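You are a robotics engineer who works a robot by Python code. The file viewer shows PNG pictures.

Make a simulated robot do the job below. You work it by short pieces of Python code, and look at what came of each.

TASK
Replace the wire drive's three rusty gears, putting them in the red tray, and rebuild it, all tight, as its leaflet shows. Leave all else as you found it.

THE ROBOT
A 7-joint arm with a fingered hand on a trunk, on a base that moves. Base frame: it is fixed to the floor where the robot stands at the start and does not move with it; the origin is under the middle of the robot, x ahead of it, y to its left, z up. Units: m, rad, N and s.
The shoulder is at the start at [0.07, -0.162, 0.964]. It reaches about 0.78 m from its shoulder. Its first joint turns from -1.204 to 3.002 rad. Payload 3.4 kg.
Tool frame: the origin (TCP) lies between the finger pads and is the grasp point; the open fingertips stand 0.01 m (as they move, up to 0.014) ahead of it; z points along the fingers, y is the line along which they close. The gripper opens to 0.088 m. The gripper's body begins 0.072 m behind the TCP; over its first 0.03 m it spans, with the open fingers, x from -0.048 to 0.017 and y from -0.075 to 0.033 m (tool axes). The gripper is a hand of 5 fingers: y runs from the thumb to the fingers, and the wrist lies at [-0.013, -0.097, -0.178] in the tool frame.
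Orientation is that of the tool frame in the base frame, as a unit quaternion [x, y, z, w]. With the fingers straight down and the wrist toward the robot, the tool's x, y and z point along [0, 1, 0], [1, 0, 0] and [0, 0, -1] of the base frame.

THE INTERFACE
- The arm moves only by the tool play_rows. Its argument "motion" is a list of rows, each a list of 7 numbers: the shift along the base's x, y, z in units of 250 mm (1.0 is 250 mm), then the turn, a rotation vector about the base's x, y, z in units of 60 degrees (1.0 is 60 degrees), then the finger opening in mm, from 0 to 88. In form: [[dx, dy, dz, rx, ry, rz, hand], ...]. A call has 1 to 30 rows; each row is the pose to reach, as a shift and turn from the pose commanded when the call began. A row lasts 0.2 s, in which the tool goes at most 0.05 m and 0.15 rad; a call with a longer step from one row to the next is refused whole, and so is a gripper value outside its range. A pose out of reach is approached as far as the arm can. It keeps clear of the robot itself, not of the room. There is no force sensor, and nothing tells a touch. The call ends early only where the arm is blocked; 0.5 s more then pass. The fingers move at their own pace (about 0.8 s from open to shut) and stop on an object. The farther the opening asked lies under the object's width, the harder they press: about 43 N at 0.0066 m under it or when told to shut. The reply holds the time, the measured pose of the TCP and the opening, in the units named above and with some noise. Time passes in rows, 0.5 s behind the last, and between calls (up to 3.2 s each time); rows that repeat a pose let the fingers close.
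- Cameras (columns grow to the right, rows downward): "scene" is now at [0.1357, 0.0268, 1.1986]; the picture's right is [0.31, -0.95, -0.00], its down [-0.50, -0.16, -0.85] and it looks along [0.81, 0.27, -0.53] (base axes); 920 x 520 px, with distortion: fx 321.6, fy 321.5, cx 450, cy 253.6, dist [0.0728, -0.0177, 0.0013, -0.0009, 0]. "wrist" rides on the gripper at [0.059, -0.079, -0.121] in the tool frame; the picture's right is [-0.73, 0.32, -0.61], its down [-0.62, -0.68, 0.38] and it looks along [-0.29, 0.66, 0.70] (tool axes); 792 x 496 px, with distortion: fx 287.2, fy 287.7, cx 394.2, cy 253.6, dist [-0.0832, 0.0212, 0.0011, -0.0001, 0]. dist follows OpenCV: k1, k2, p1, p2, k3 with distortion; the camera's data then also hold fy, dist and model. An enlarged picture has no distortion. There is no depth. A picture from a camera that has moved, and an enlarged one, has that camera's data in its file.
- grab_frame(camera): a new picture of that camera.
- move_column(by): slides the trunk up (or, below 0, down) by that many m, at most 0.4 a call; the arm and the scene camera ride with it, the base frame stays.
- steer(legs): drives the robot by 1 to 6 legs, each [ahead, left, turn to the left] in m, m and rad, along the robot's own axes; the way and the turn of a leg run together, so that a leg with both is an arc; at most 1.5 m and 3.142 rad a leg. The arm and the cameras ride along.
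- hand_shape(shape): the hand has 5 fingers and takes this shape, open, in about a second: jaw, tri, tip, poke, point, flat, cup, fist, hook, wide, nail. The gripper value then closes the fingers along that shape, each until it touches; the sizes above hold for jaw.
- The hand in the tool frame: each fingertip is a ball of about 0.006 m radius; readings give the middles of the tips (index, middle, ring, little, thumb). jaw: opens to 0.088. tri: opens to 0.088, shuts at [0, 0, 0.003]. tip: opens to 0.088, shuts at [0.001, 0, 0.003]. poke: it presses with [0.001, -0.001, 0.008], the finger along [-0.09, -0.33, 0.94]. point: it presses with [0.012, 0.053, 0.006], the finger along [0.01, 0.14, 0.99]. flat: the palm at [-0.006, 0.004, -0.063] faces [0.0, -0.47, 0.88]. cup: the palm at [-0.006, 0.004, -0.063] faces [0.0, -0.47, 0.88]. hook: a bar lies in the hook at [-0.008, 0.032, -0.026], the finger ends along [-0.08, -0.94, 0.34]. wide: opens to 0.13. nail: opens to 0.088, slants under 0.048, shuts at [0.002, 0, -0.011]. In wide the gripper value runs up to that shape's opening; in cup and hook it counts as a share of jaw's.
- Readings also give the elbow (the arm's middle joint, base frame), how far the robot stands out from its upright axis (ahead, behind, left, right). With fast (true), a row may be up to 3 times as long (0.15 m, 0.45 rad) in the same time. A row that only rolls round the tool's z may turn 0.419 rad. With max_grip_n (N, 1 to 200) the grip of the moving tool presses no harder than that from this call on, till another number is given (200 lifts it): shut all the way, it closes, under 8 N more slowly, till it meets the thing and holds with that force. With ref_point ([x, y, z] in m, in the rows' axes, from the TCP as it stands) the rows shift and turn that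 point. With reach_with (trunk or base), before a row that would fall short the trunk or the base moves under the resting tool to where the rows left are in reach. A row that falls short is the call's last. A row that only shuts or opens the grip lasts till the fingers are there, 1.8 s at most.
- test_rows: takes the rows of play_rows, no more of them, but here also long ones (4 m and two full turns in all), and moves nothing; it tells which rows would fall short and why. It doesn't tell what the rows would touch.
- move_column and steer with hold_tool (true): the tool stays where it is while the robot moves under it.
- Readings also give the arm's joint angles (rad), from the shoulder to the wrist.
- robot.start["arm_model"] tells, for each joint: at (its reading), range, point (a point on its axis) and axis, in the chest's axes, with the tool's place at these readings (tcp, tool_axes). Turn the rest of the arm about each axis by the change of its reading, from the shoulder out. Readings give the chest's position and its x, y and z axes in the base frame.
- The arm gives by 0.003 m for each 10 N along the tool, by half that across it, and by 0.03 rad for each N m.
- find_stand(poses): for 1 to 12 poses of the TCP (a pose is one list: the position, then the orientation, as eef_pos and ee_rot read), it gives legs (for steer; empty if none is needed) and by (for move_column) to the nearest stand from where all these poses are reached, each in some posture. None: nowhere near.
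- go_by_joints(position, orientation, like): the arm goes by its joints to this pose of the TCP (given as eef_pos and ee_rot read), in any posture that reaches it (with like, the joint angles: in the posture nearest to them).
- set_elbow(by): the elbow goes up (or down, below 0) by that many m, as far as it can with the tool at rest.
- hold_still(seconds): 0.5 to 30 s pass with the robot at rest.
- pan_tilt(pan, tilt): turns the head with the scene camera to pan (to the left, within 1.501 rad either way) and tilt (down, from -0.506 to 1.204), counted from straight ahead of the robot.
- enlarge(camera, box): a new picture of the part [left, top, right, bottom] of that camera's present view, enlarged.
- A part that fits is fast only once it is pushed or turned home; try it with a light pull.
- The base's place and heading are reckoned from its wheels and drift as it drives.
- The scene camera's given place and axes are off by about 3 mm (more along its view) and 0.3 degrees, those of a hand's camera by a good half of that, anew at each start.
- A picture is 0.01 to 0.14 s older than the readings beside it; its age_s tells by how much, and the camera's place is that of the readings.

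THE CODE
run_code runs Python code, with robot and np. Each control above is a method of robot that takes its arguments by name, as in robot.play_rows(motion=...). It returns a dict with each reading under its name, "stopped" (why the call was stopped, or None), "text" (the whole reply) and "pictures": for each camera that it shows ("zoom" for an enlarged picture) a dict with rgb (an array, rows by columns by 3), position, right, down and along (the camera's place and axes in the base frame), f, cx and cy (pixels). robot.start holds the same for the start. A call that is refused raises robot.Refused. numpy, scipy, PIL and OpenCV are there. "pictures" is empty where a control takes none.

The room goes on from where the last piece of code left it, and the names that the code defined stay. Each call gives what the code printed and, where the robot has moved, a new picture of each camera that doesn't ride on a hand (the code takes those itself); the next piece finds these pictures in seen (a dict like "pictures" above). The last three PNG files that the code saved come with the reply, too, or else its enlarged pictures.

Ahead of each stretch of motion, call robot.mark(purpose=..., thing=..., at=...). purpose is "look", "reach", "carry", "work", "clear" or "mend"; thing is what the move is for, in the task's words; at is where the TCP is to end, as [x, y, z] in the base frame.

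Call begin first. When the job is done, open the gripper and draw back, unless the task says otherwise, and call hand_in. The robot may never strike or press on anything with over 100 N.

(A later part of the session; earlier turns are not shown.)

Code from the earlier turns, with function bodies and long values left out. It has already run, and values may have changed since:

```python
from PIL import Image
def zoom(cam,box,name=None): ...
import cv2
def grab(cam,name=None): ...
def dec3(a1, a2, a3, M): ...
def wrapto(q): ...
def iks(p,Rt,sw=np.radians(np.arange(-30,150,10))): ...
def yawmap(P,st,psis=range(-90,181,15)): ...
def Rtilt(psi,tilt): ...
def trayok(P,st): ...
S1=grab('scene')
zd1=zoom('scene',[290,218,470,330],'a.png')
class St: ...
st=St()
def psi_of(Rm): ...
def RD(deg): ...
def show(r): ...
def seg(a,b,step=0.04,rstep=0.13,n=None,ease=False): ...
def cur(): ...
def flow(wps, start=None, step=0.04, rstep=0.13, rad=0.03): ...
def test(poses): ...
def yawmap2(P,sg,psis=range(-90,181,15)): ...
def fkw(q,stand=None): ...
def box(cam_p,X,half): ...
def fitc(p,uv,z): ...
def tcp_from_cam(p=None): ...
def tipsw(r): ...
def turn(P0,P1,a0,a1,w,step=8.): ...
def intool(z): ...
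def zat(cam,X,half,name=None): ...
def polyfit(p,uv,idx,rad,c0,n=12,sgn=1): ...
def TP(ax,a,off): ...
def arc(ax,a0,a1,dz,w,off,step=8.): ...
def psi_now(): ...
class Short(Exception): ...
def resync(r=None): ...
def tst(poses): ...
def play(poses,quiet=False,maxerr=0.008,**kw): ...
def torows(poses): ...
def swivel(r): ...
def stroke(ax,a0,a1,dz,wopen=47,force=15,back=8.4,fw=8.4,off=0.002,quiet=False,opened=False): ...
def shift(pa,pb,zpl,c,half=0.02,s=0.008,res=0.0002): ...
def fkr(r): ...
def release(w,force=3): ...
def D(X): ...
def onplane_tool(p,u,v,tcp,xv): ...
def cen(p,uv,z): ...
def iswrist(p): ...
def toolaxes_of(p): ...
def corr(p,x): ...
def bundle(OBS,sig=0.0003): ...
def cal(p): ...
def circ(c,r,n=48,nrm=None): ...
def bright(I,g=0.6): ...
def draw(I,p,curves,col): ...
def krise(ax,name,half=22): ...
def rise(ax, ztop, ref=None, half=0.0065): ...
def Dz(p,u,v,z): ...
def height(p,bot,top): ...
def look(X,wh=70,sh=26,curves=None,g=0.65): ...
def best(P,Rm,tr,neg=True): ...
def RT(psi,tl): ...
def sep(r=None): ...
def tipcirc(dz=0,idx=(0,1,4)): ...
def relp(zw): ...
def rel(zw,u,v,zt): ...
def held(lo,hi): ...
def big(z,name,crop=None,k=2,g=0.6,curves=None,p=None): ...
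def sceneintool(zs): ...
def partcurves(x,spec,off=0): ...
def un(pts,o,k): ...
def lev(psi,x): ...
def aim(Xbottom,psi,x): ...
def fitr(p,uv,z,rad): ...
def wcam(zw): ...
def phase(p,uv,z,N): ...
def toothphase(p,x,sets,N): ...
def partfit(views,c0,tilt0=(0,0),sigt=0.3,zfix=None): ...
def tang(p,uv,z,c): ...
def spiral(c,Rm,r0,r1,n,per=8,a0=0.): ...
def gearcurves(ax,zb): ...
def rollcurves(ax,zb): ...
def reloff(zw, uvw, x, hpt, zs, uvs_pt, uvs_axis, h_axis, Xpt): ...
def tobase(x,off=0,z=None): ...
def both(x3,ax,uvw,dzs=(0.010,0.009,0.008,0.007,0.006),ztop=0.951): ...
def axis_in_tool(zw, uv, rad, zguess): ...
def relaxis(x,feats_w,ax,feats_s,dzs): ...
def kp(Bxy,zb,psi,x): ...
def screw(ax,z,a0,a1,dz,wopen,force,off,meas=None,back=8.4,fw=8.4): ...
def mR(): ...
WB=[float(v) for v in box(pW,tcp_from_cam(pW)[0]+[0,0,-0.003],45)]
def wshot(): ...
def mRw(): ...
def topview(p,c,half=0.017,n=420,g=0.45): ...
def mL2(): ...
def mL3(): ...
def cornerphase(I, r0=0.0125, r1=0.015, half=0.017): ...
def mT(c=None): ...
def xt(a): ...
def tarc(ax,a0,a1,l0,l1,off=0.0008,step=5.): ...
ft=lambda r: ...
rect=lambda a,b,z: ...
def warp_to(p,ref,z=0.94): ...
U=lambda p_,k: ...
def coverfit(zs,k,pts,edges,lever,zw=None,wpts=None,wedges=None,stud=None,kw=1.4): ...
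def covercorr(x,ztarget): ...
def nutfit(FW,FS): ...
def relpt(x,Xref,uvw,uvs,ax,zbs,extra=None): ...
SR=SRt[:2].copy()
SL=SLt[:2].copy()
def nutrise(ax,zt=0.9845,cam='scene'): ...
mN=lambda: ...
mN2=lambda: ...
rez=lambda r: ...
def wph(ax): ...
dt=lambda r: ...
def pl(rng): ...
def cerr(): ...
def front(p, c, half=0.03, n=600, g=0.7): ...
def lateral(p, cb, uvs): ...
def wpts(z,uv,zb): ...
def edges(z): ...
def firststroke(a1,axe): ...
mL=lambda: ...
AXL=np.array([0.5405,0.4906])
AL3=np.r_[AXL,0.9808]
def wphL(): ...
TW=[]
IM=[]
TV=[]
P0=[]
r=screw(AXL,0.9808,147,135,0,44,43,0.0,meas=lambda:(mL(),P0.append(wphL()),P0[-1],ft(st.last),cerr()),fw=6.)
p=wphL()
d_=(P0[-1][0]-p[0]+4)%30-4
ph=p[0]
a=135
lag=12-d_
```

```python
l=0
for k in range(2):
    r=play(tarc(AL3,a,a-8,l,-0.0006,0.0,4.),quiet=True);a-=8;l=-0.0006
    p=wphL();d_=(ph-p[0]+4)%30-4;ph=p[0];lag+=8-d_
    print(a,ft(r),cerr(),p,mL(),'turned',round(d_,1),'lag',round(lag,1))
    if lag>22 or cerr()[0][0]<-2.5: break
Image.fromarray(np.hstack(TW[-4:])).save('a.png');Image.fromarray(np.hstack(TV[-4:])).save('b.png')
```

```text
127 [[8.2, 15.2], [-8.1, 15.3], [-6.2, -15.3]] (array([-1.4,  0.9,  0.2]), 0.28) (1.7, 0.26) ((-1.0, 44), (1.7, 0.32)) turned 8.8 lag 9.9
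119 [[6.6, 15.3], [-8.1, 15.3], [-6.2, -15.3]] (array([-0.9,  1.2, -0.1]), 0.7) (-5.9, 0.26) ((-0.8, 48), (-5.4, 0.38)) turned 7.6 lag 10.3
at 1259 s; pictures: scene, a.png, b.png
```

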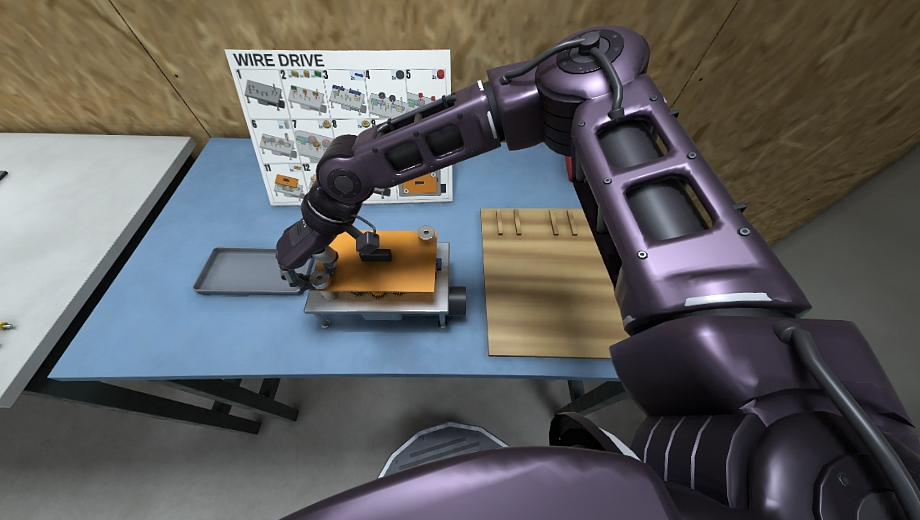

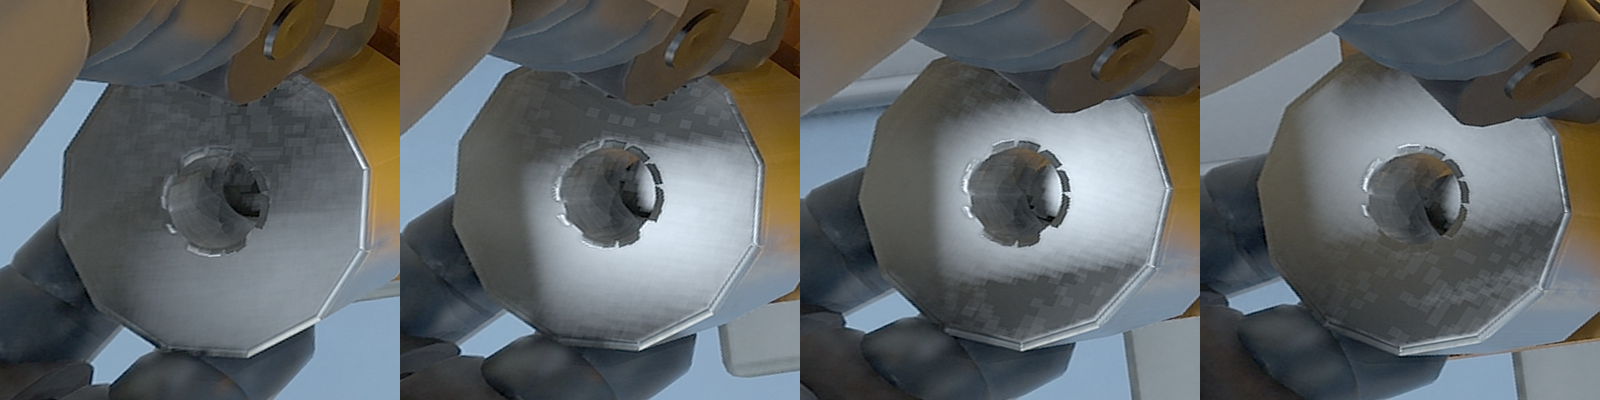

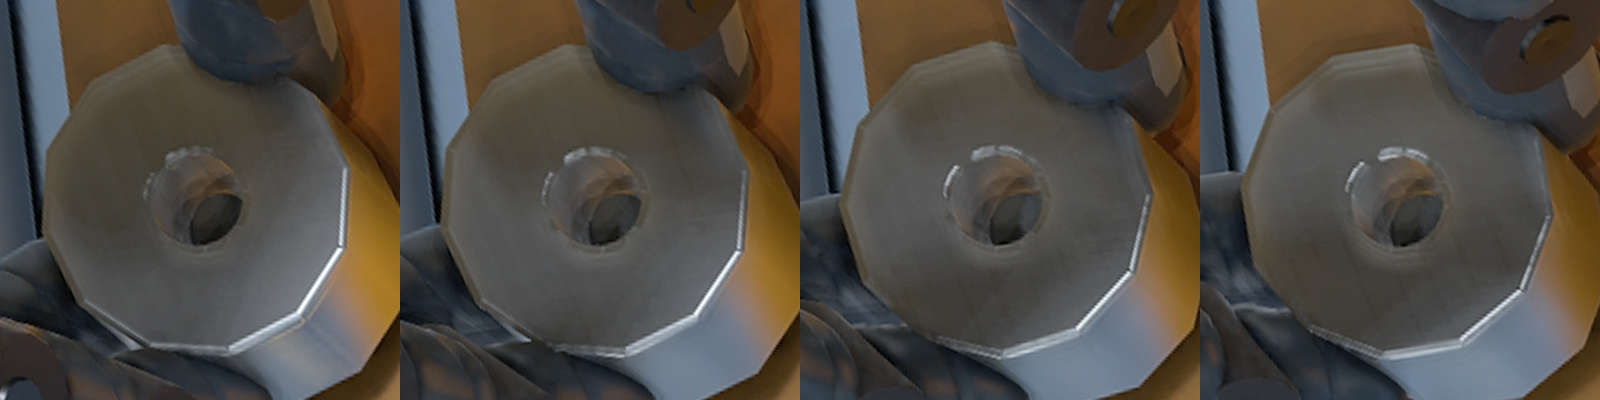

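```python
while a>25:
    r=play(tarc(AL3,a,a-9,l,-0.0006,0.0,4.5),quiet=True);a-=9
    p=wphL();d_=(ph-p[0]+4)%30-4;ph=p[0];lag+=9-d_
    print(a,ft(r),cerr(),p,'turned',round(d_,1),'lag',round(lag,1))
    if lag>21 or cerr()[0][0]<-2.5: break
print(mL())
Image.fromarray(np.hstack(TW[-4:])).save('a.png');Image.fromarray(TV[-1]).save('b.png')
```

```text
110 [[7.2, 14.3], [-8.1, 15.3], [-8.4, -14.8]] (array([-0.4,  1. ,  0.5]), 0.7) (-11.7, 0.23) turned 5.8 lag 13.5
101 [[6.9, 13.2], [-8.1, 15.3], [-11.3, -14.4]] (array([ 1.1,  0.7, -0.5]), 0.82) (-14.0, 0.31) turned 2.3 lag 20.2
92 [[8.6, 12.9], [-9.0, 11.4], [-12.4, -13.9]] (array([-0.4,  2.3,  0.4]), 0.4) (14.6, 0.36) turned 1.4 lag 27.8
((-1.2, 48), (14.6, 0.31))
at 1261 s; pictures: scene, a.png, b.png
```

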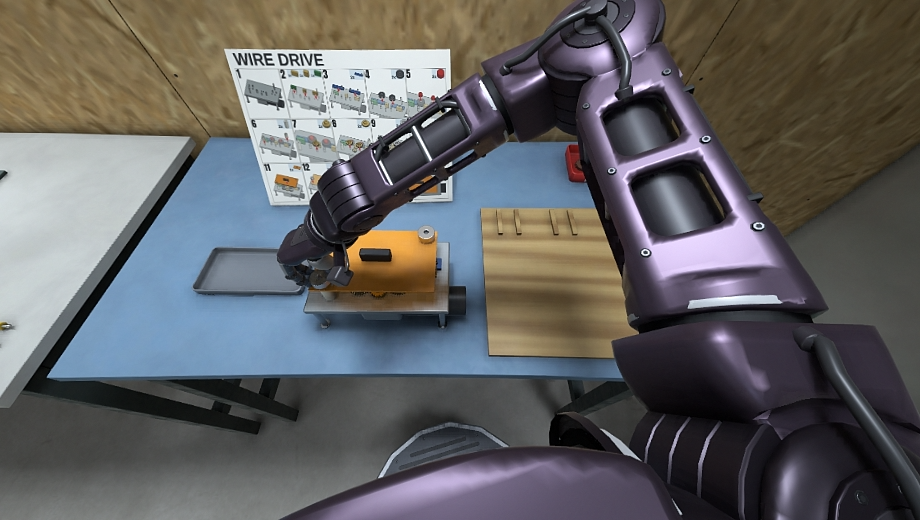

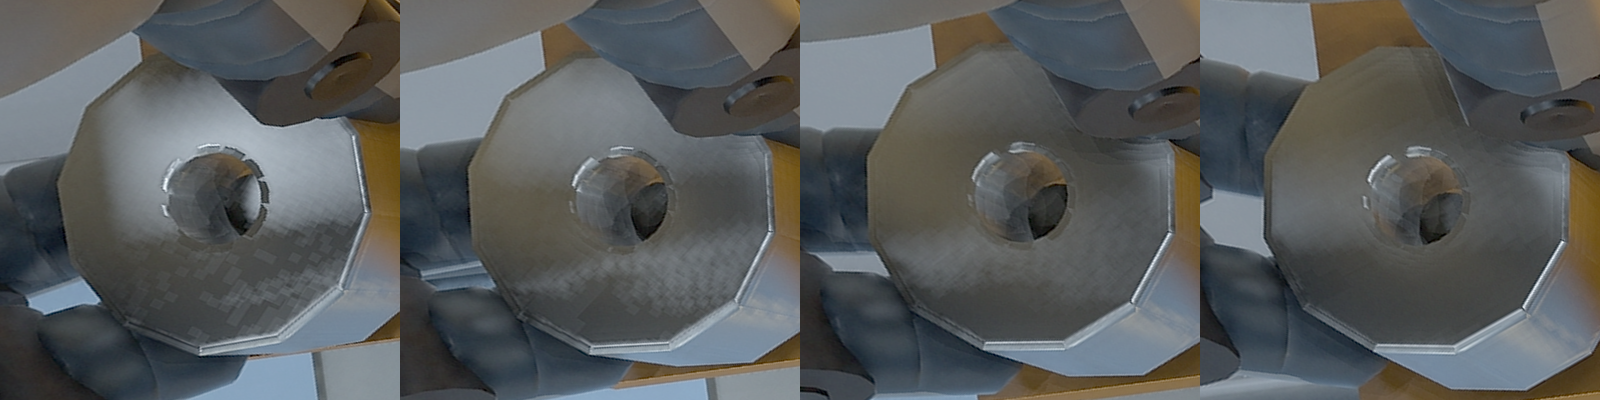

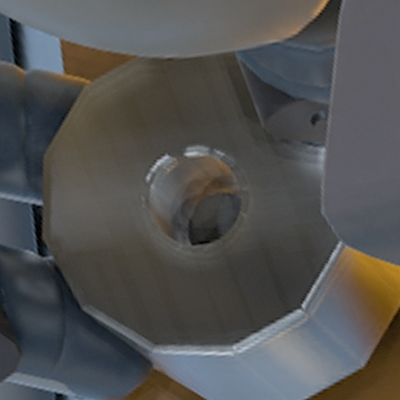

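```python
robot.mark(purpose="clear",thing="left thumb nut",at=[AXL[0],AXL[1],1.005])
r=play(tarc(AL3,a,a+12,l,0,0.0,6.),quiet=True);a+=12
print(ft(r),cerr(),wphL())
r=play([(st.P.copy(),st.R.copy(),44)],quiet=True)
print(ft(r),cerr(),wphL(),mL())
zL=zoom('wrist',WB);Image.fromarray(bright(zL['rgb'],0.6)).save('a.png');zL['tcp']=tcp_from_cam()
AR=np.array([0.6506,0.3436])
ps=flow([(np.r_[AXL,1.012],RD(106),44),(np.r_[0.595,0.417,1.022],RD(117),44),(np.r_[AR,1.012],RD(127.5),44),(np.r_[AR,0.996],RD(127.5),44)],step=0.03,rad=0.02)
print(len(ps),tst(ps))
```

```text
[[9.8, 15.2], [-10.1, 11.0], [-6.0, -13.1]] (array([-1.3,  0.4, -0.9]), -0.08) (14.5, 0.3)
[[7.6, 28.7], [-6.7, 28.8], [-0.3, -29.4]] (array([ 0.1,  0.9, -1.7]), -0.31) (-15.0, 0.36) ((-0.6, 50), (-13.5, 0.32))
8 (True, 'every row is in reach')
at 1264 s; pictures: scene, a.png
```

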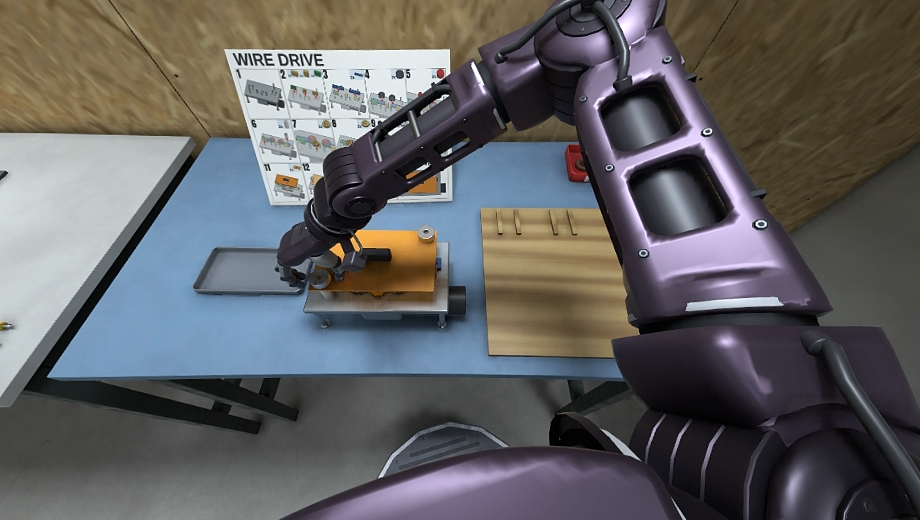

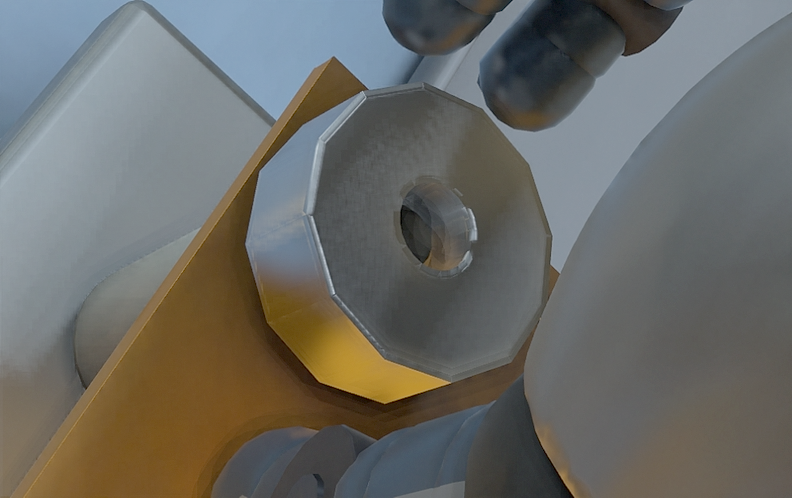

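```python
robot.mark(purpose="reach",thing="right thumb nut",at=[AR[0],AR[1],0.981])
ps+=seg(ps[-1],(np.r_[AR,0.981],RD(127.5),44),step=0.008)
r=play(ps)
zR=zoom('wrist',WB);zR['tcp']=tcp_from_cam();print(cerr(),ft(r),mN2(),wph(SR)[0])
Image.fromarray(np.hstack([bright(zL['rgb'],0.6)[:,150:650],bright(zR['rgb'],0.6)[:,150:650]])).resize((1500,747),Image.LANCZOS).save('a.png')
```

```text
t 1266.5 pos [0.6518 0.3465 0.9796] err mm [ 1.2  2.9 -1.4] rot err deg [-0.29  0.14 -0.05] psi 127.5 w 0.0435 stopped None
   q [1.567, 0.698, -1.801, 1.644, 2.142, -0.984, -1.124] chest [0.2068, 0.2225, 1.2276]
(array([-2.6,  1.5, -0. ]), 0.12) [[7.6, 28.7], [-6.7, 28.8], [-0.3, -29.4]] ((-0.6, 50), (-7.1, 0.46)) (-6.9, 0.39)
at 1267 s; pictures: scene, a.png
```

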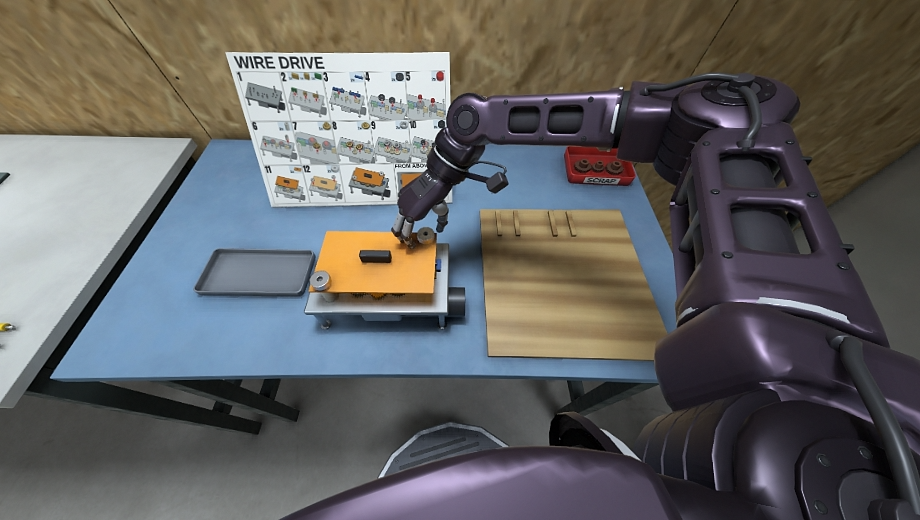

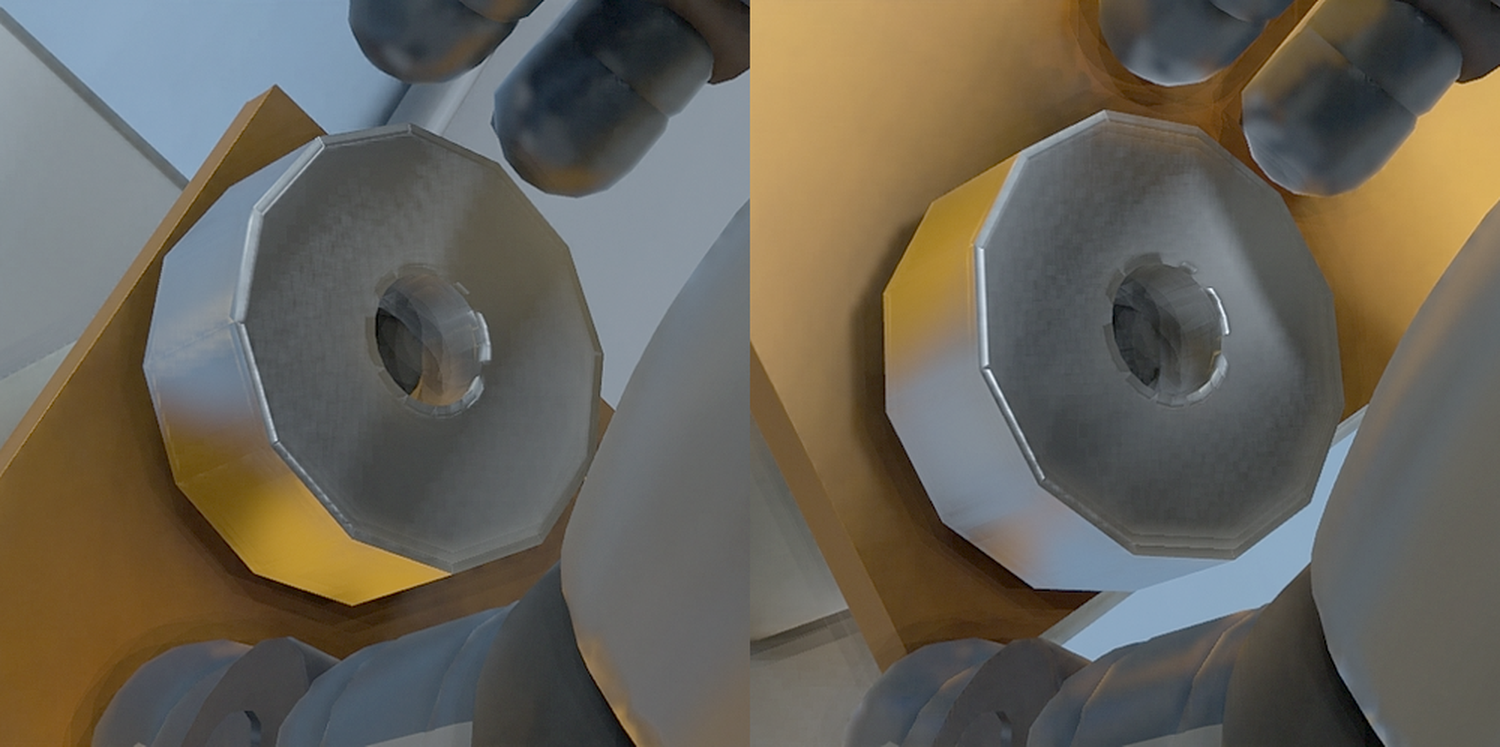

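```python
robot.mark(purpose="work",thing="right thumb nut",at=[0.6501,0.3425,0.9815])
AR3=np.r_[0.6501,0.3425,0.9815];TW=[]
r=play([(AR3,RD(127.5),40),(AR3,RD(127.5),0)],quiet=True,max_grip_n=43)
p=wph(SR)[0];print(ft(r),cerr(),p);ph=p[0];a=127.5;l=0;lag=0
while a>40:
    r=play(tarc(AR3,a,a-8,l,-0.0006,0.0,4.),quiet=True);a-=8;l=-0.0006
    p=wph(SR)[0];d_=(ph-p[0]+4)%30-4;ph=p[0];lag+=8-d_
    print(a,ft(r),cerr(),p,'turned',round(d_,1),'lag',round(lag,1))
    if lag>19 or cerr()[0][0]<-2.8 or ft(r)[2][0]<-11.5: break
print(mN2())
Image.fromarray(np.hstack(TW[-4:])).save('a.png');Image.fromarray(TV[-1]).save('b.png')
```

```text
[[7.4, 16.2], [-7.4, 13.0], [-0.3, -16.6]] (array([-4.4,  2.4,  1.7]), -0.03) (-7.6, 0.26)
119.5 [[8.6, 15.2], [-8.3, 14.1], [-3.9, -15.6]] (array([-3.8,  0.2,  1.3]), -0.11) (-7.5, 0.3) turned -0.1 lag 8.1
((-1.0, 48), (-6.6, 0.41))
at 1269 s; pictures: scene, a.png, b.png
```

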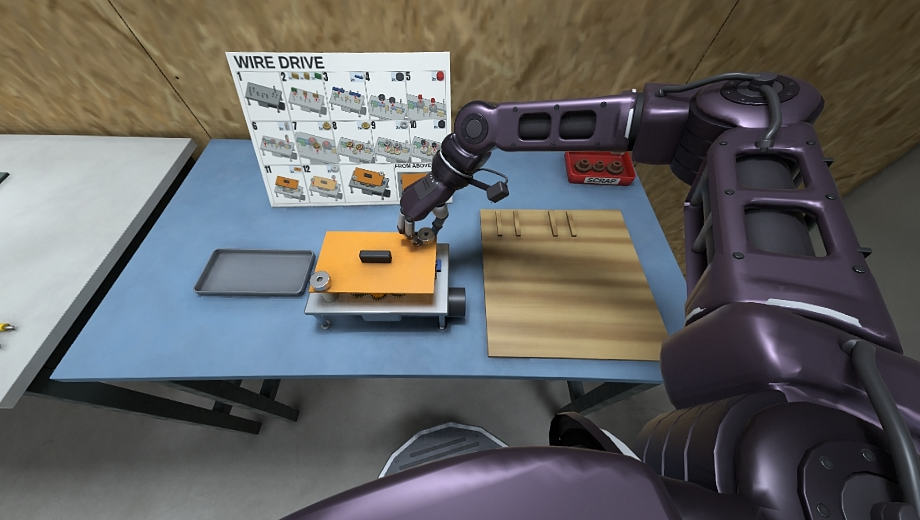

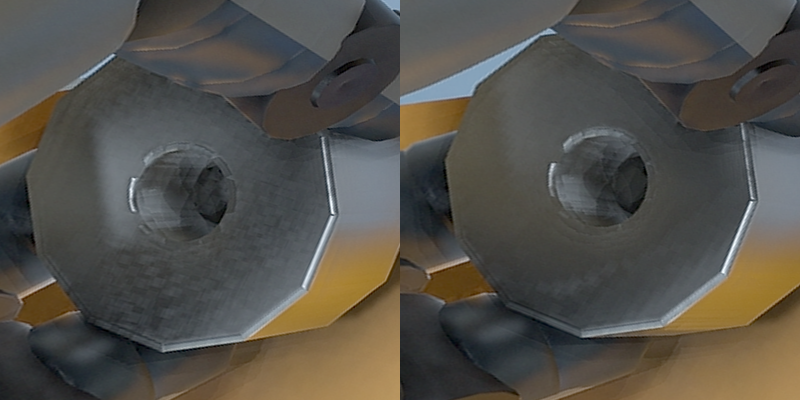

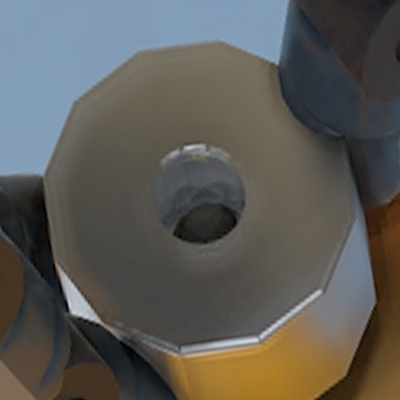

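```python
WI=[]
while a>40:
    r=play(tarc(AR3,a,a-7,l,-0.0003,0.0,3.5),quiet=True);a-=7;l=-0.0003
    p=wph(SR)[0];d_=(ph-p[0]+4)%30-4;ph=p[0];lag+=7-d_;wshot()
    print(a,ft(r),cerr(),p,'turned',round(d_,1),'lag',round(lag,1))
    if lag>20 or cerr()[0][0]<-5 or ft(r)[2][0]<-11.5 or ft(r)[1][1]<10: break
print(mN2())
Image.fromarray(np.hstack(WI[-4:])).save('a.png');Image.fromarray(TV[-1]).save('b.png')
```

```text
112.5 [[8.1, 14.4], [-8.6, 14.7], [-4.9, -16.4]] (array([-1.7,  2.6,  0.1]), 0.36) (-10.5, 0.18) turned 3.0 lag 12.1
105.5 [[7.5, 14.0], [-8.6, 14.7], [-6.6, -15.0]] (array([0.5, 1.2, 0.4]), 0.8) (-7.0, 0.35) turned -3.5 lag 22.6
((-0.6, 48), (-7.5, 0.38))
at 1271 s; pictures: scene, a.png, b.png
```

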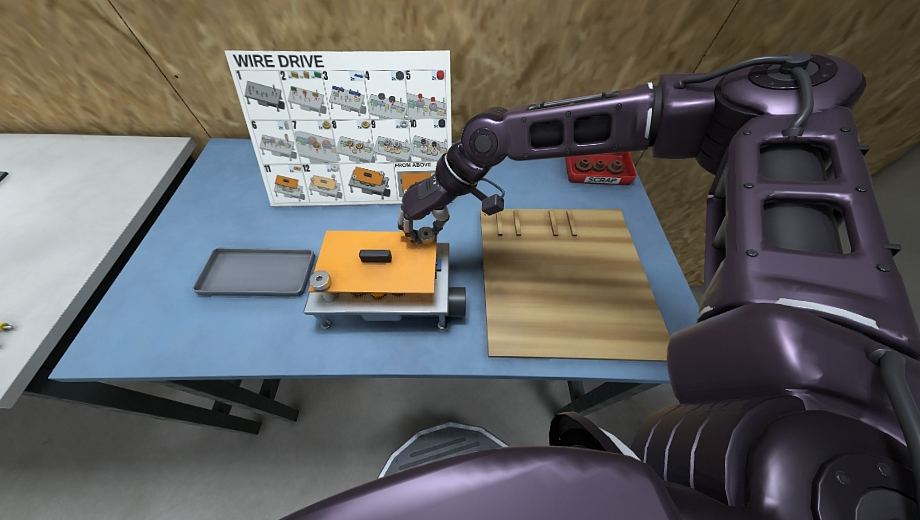

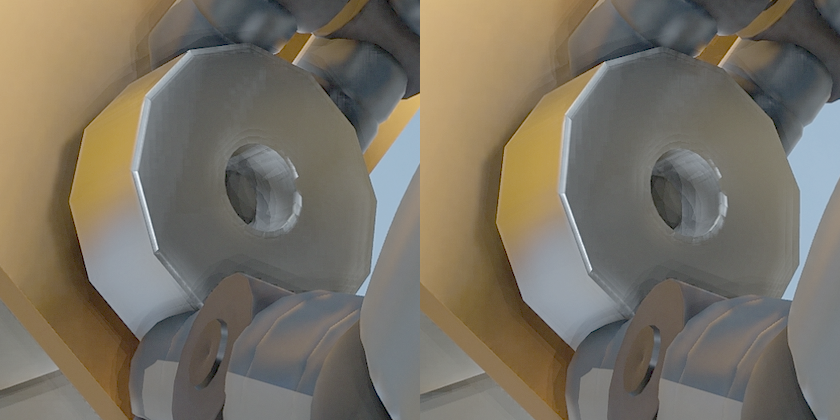

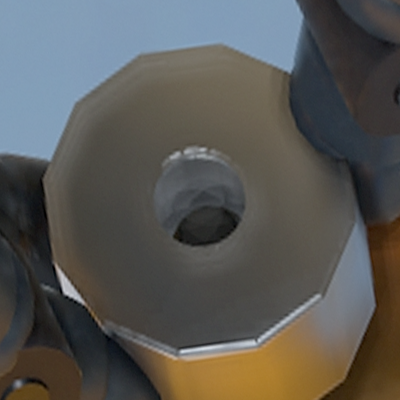

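```python
r=play(tarc(AR3,a,a-6,l,-0.0005,0.0,3.),quiet=True);a-=6;l=-0.0005
p=wph(SR)[0];wshot()
print(a,ft(r),cerr(),p,mN2())
Image.fromarray(np.hstack(WI[-3:])).save('a.png')
```

```text
99.5 [[8.3, 12.3], [-8.6, 14.7], [-7.7, -16.4]] (array([-0. ,  2.2,  0.9]), 0.91) (-7.2, 0.44) ((-0.6, 46), (-7.9, 0.42))
at 1272 s; pictures: scene, a.png
```

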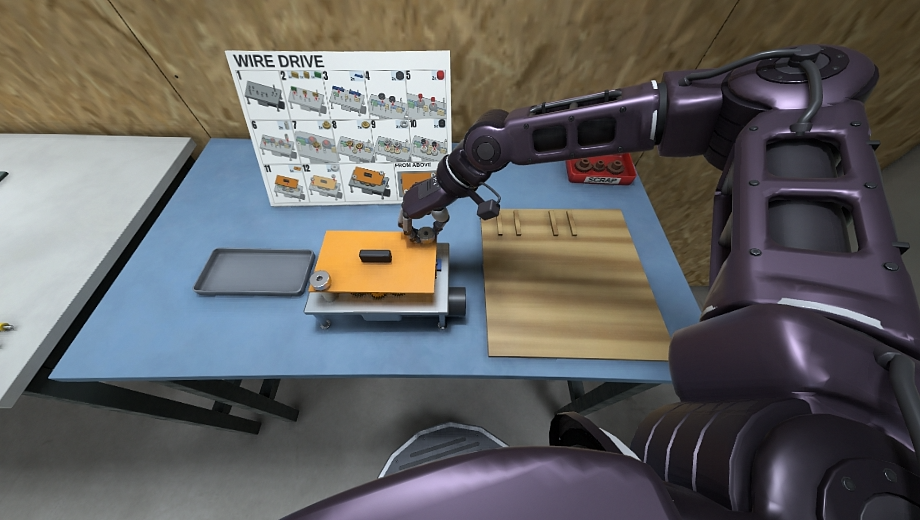

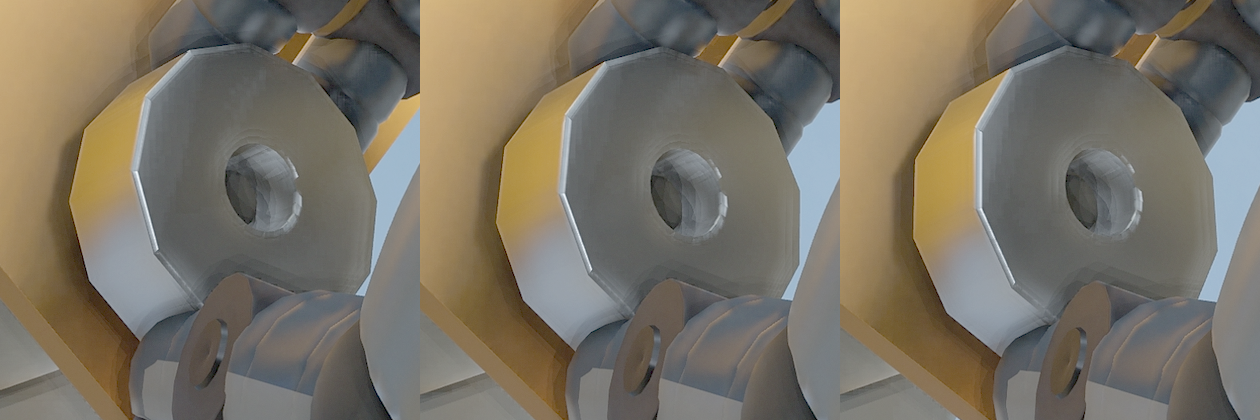

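```python
Pend=np.r_[0.60,0.17,1.12]
robot.mark(purpose="clear",thing="wire drive",at=Pend.tolist())
ps=tarc(AR3,a,a+11,l,0,0.0,5.5);a+=11
ps+=[(ps[-1][0],ps[-1][1],46)]
ps+=flow([(np.r_[AR3[:2],1.02],RD(a),50),(np.r_[0.64,0.30,1.07],RD(100),70),(Pend,RD(85),88)],start=ps[-1],step=0.03,rad=0.03)
print(tst(ps))
r=play(ps)
IM=[];TV=[]
print(mN2(),mL())
zF=zat('scene',np.r_[(np.array(SR[:2])+np.array(SL[:2]))/2,0.95],95)
Image.fromarray(bright(zF['rgb'],0.7)).save('a.png')
zn=zat('scene',np.r_[SR[:2],0.975],50);zl=zat('scene',np.r_[SL[:2],0.975],50)
I=np.vstack([np.hstack([front(zd1,np.r_[SR[:2],0.975],0.04),front(zn,np.r_[SR[:2],0.975],0.04)]),np.hstack([front(zd1,np.r_[SL[:2],0.975],0.04),front(zl,np.r_[SL[:2],0.975],0.04)])]).copy()
for y in range(0,1200,75): cv2.line(I,(0,y),(1199,y),(0,255,0),1)
Image.fromarray(I).save('b.png')
```

```text
(True, 'every row is in reach')
t 1276.4 pos [0.602  0.1705 1.1215] err mm [2.  0.5 1.5] rot err deg [-0.11  0.12 -0.16] psi 84.8 w 0.0831 stopped None
   q [2.159, 1.477, -1.874, 2.313, 1.962, -1.117, -0.262] chest [0.2049, 0.2225, 1.2249]
((-0.6, 55), (-7.4, 0.65)) ((-0.8, 59), (-14.7, 0.6))
at 1276 s; pictures: scene, a.png, b.png
```

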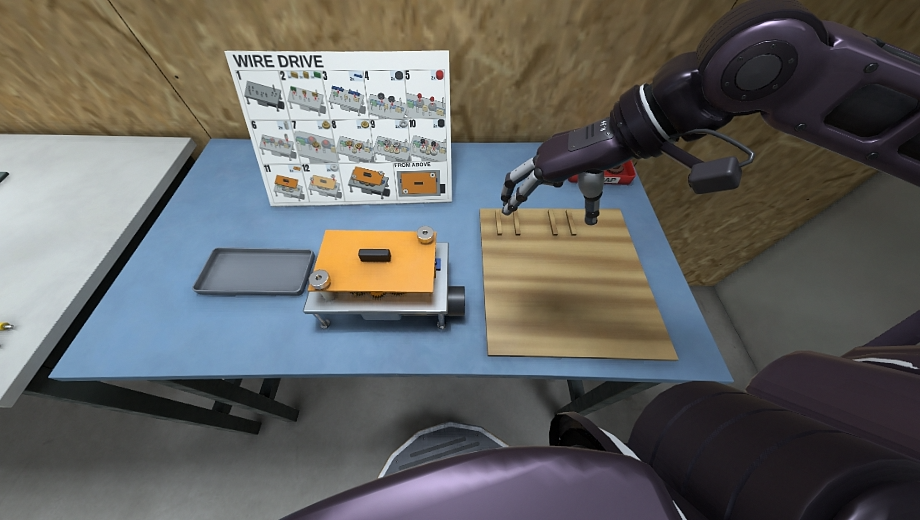

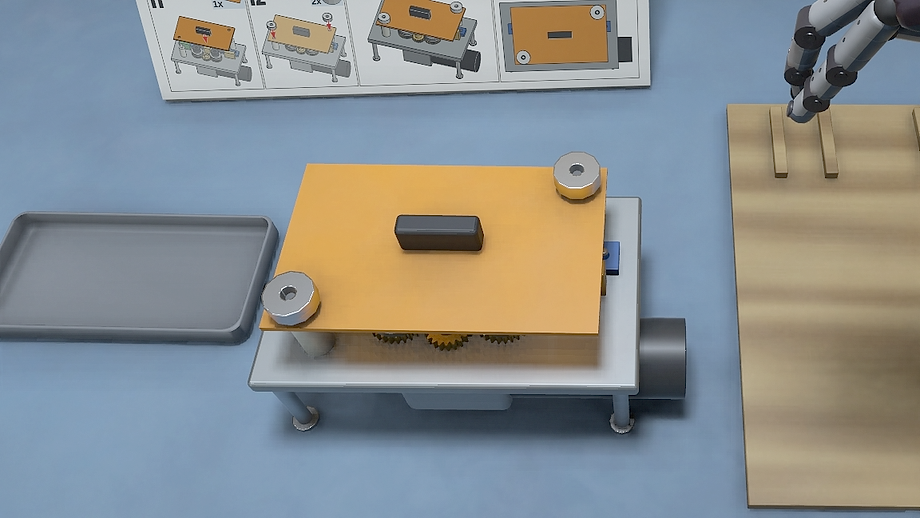

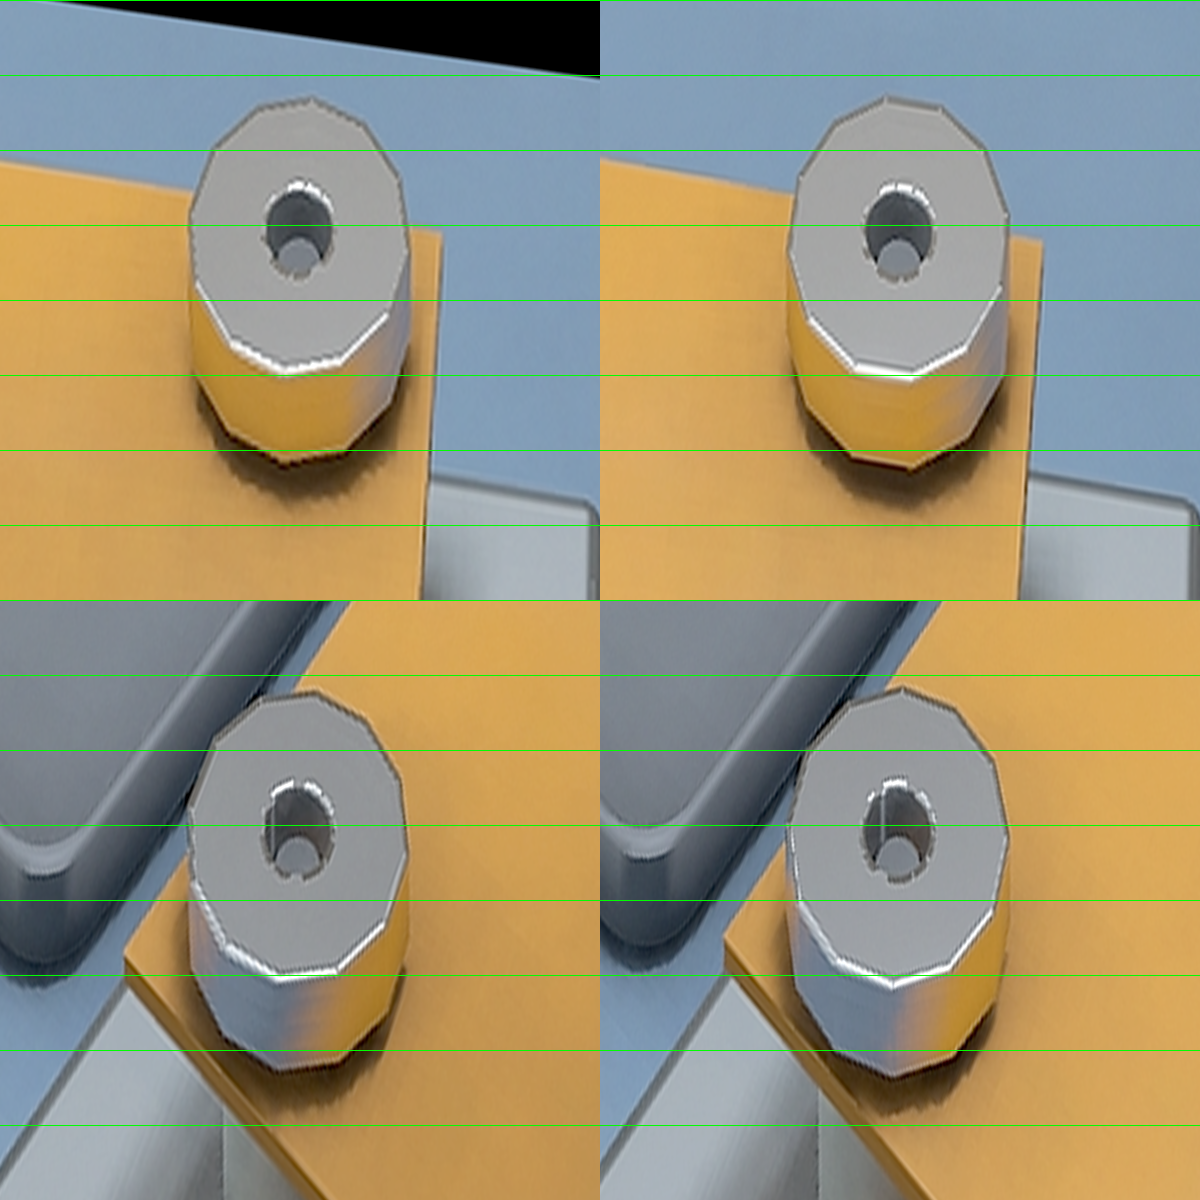

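```python
Sx=grab('scene');W=grab('wrist')
Image.fromarray(np.vstack([S1['rgb'],Sx['rgb']])).save('a.png')
zq=zoom('scene',[220,45,460,210]);Image.fromarray(zq['rgb']).resize((1380,int(zq['rgb'].shape[0]*1380/zq['rgb'].shape[1])),Image.LANCZOS).save('b.png')
Image.fromarray(bright(W['rgb'],0.7)).save('c.png')
```

```text
at 1276 s; pictures: a.png, b.png, c.png
```

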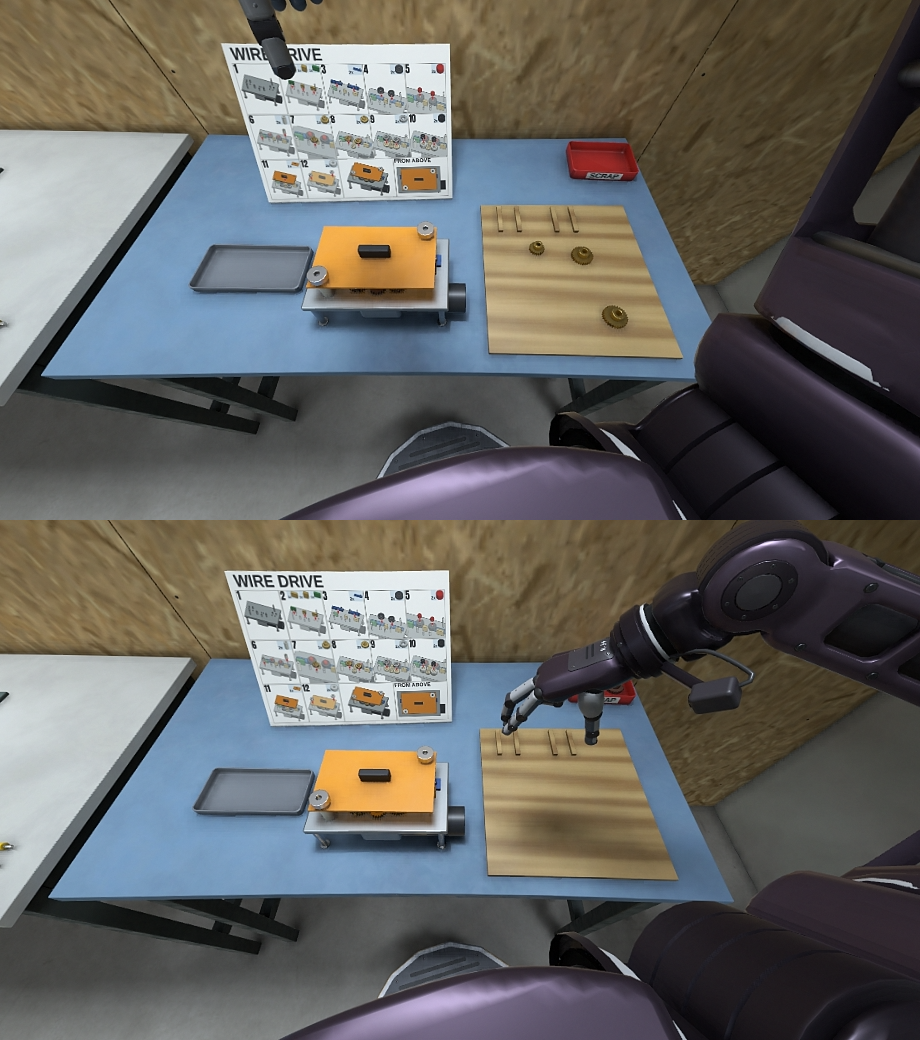

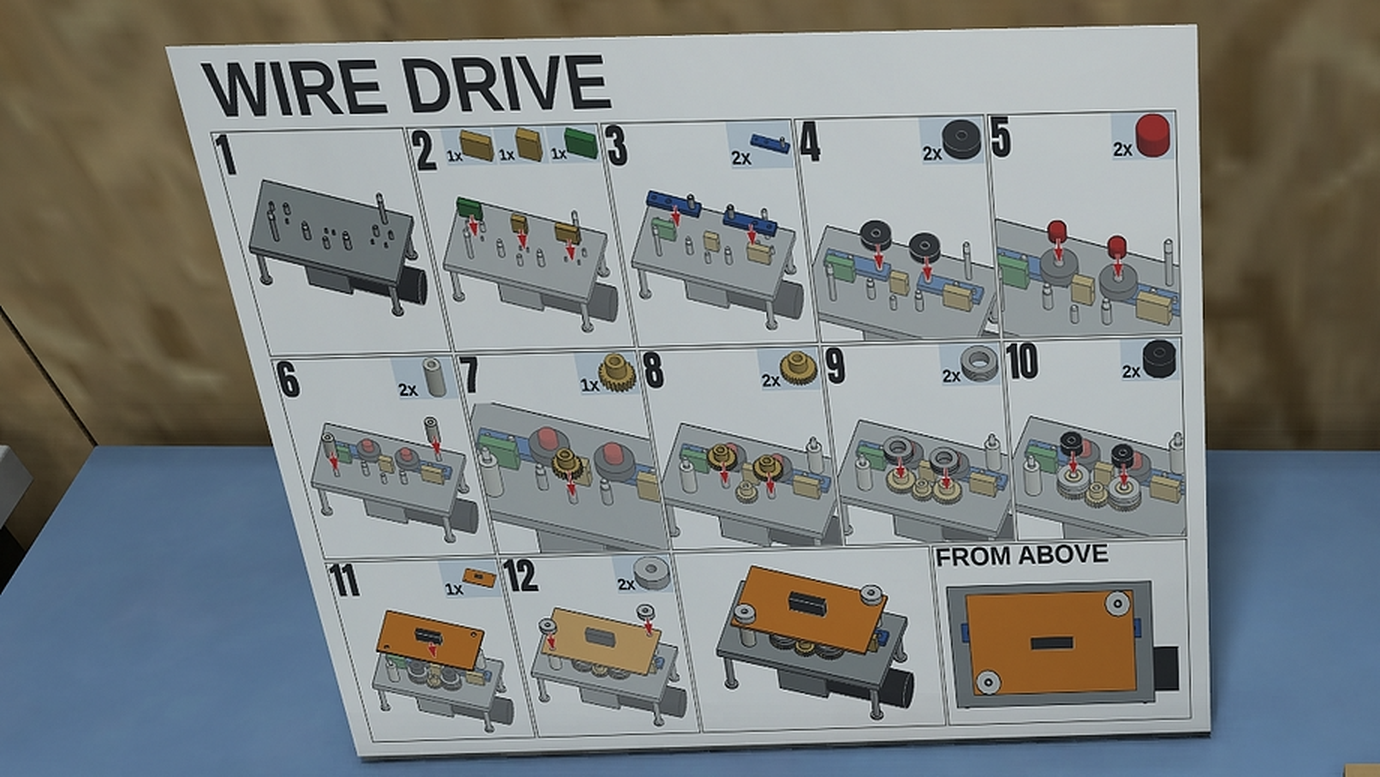

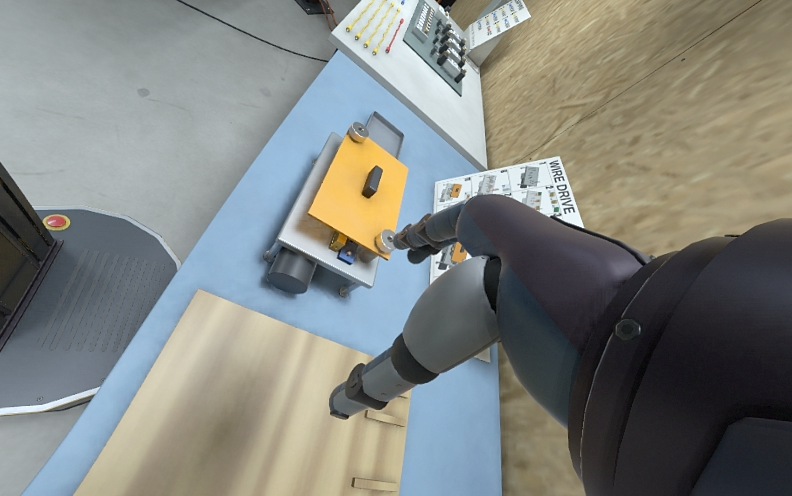

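Request:
hand_in()

```text
Handed in.
```

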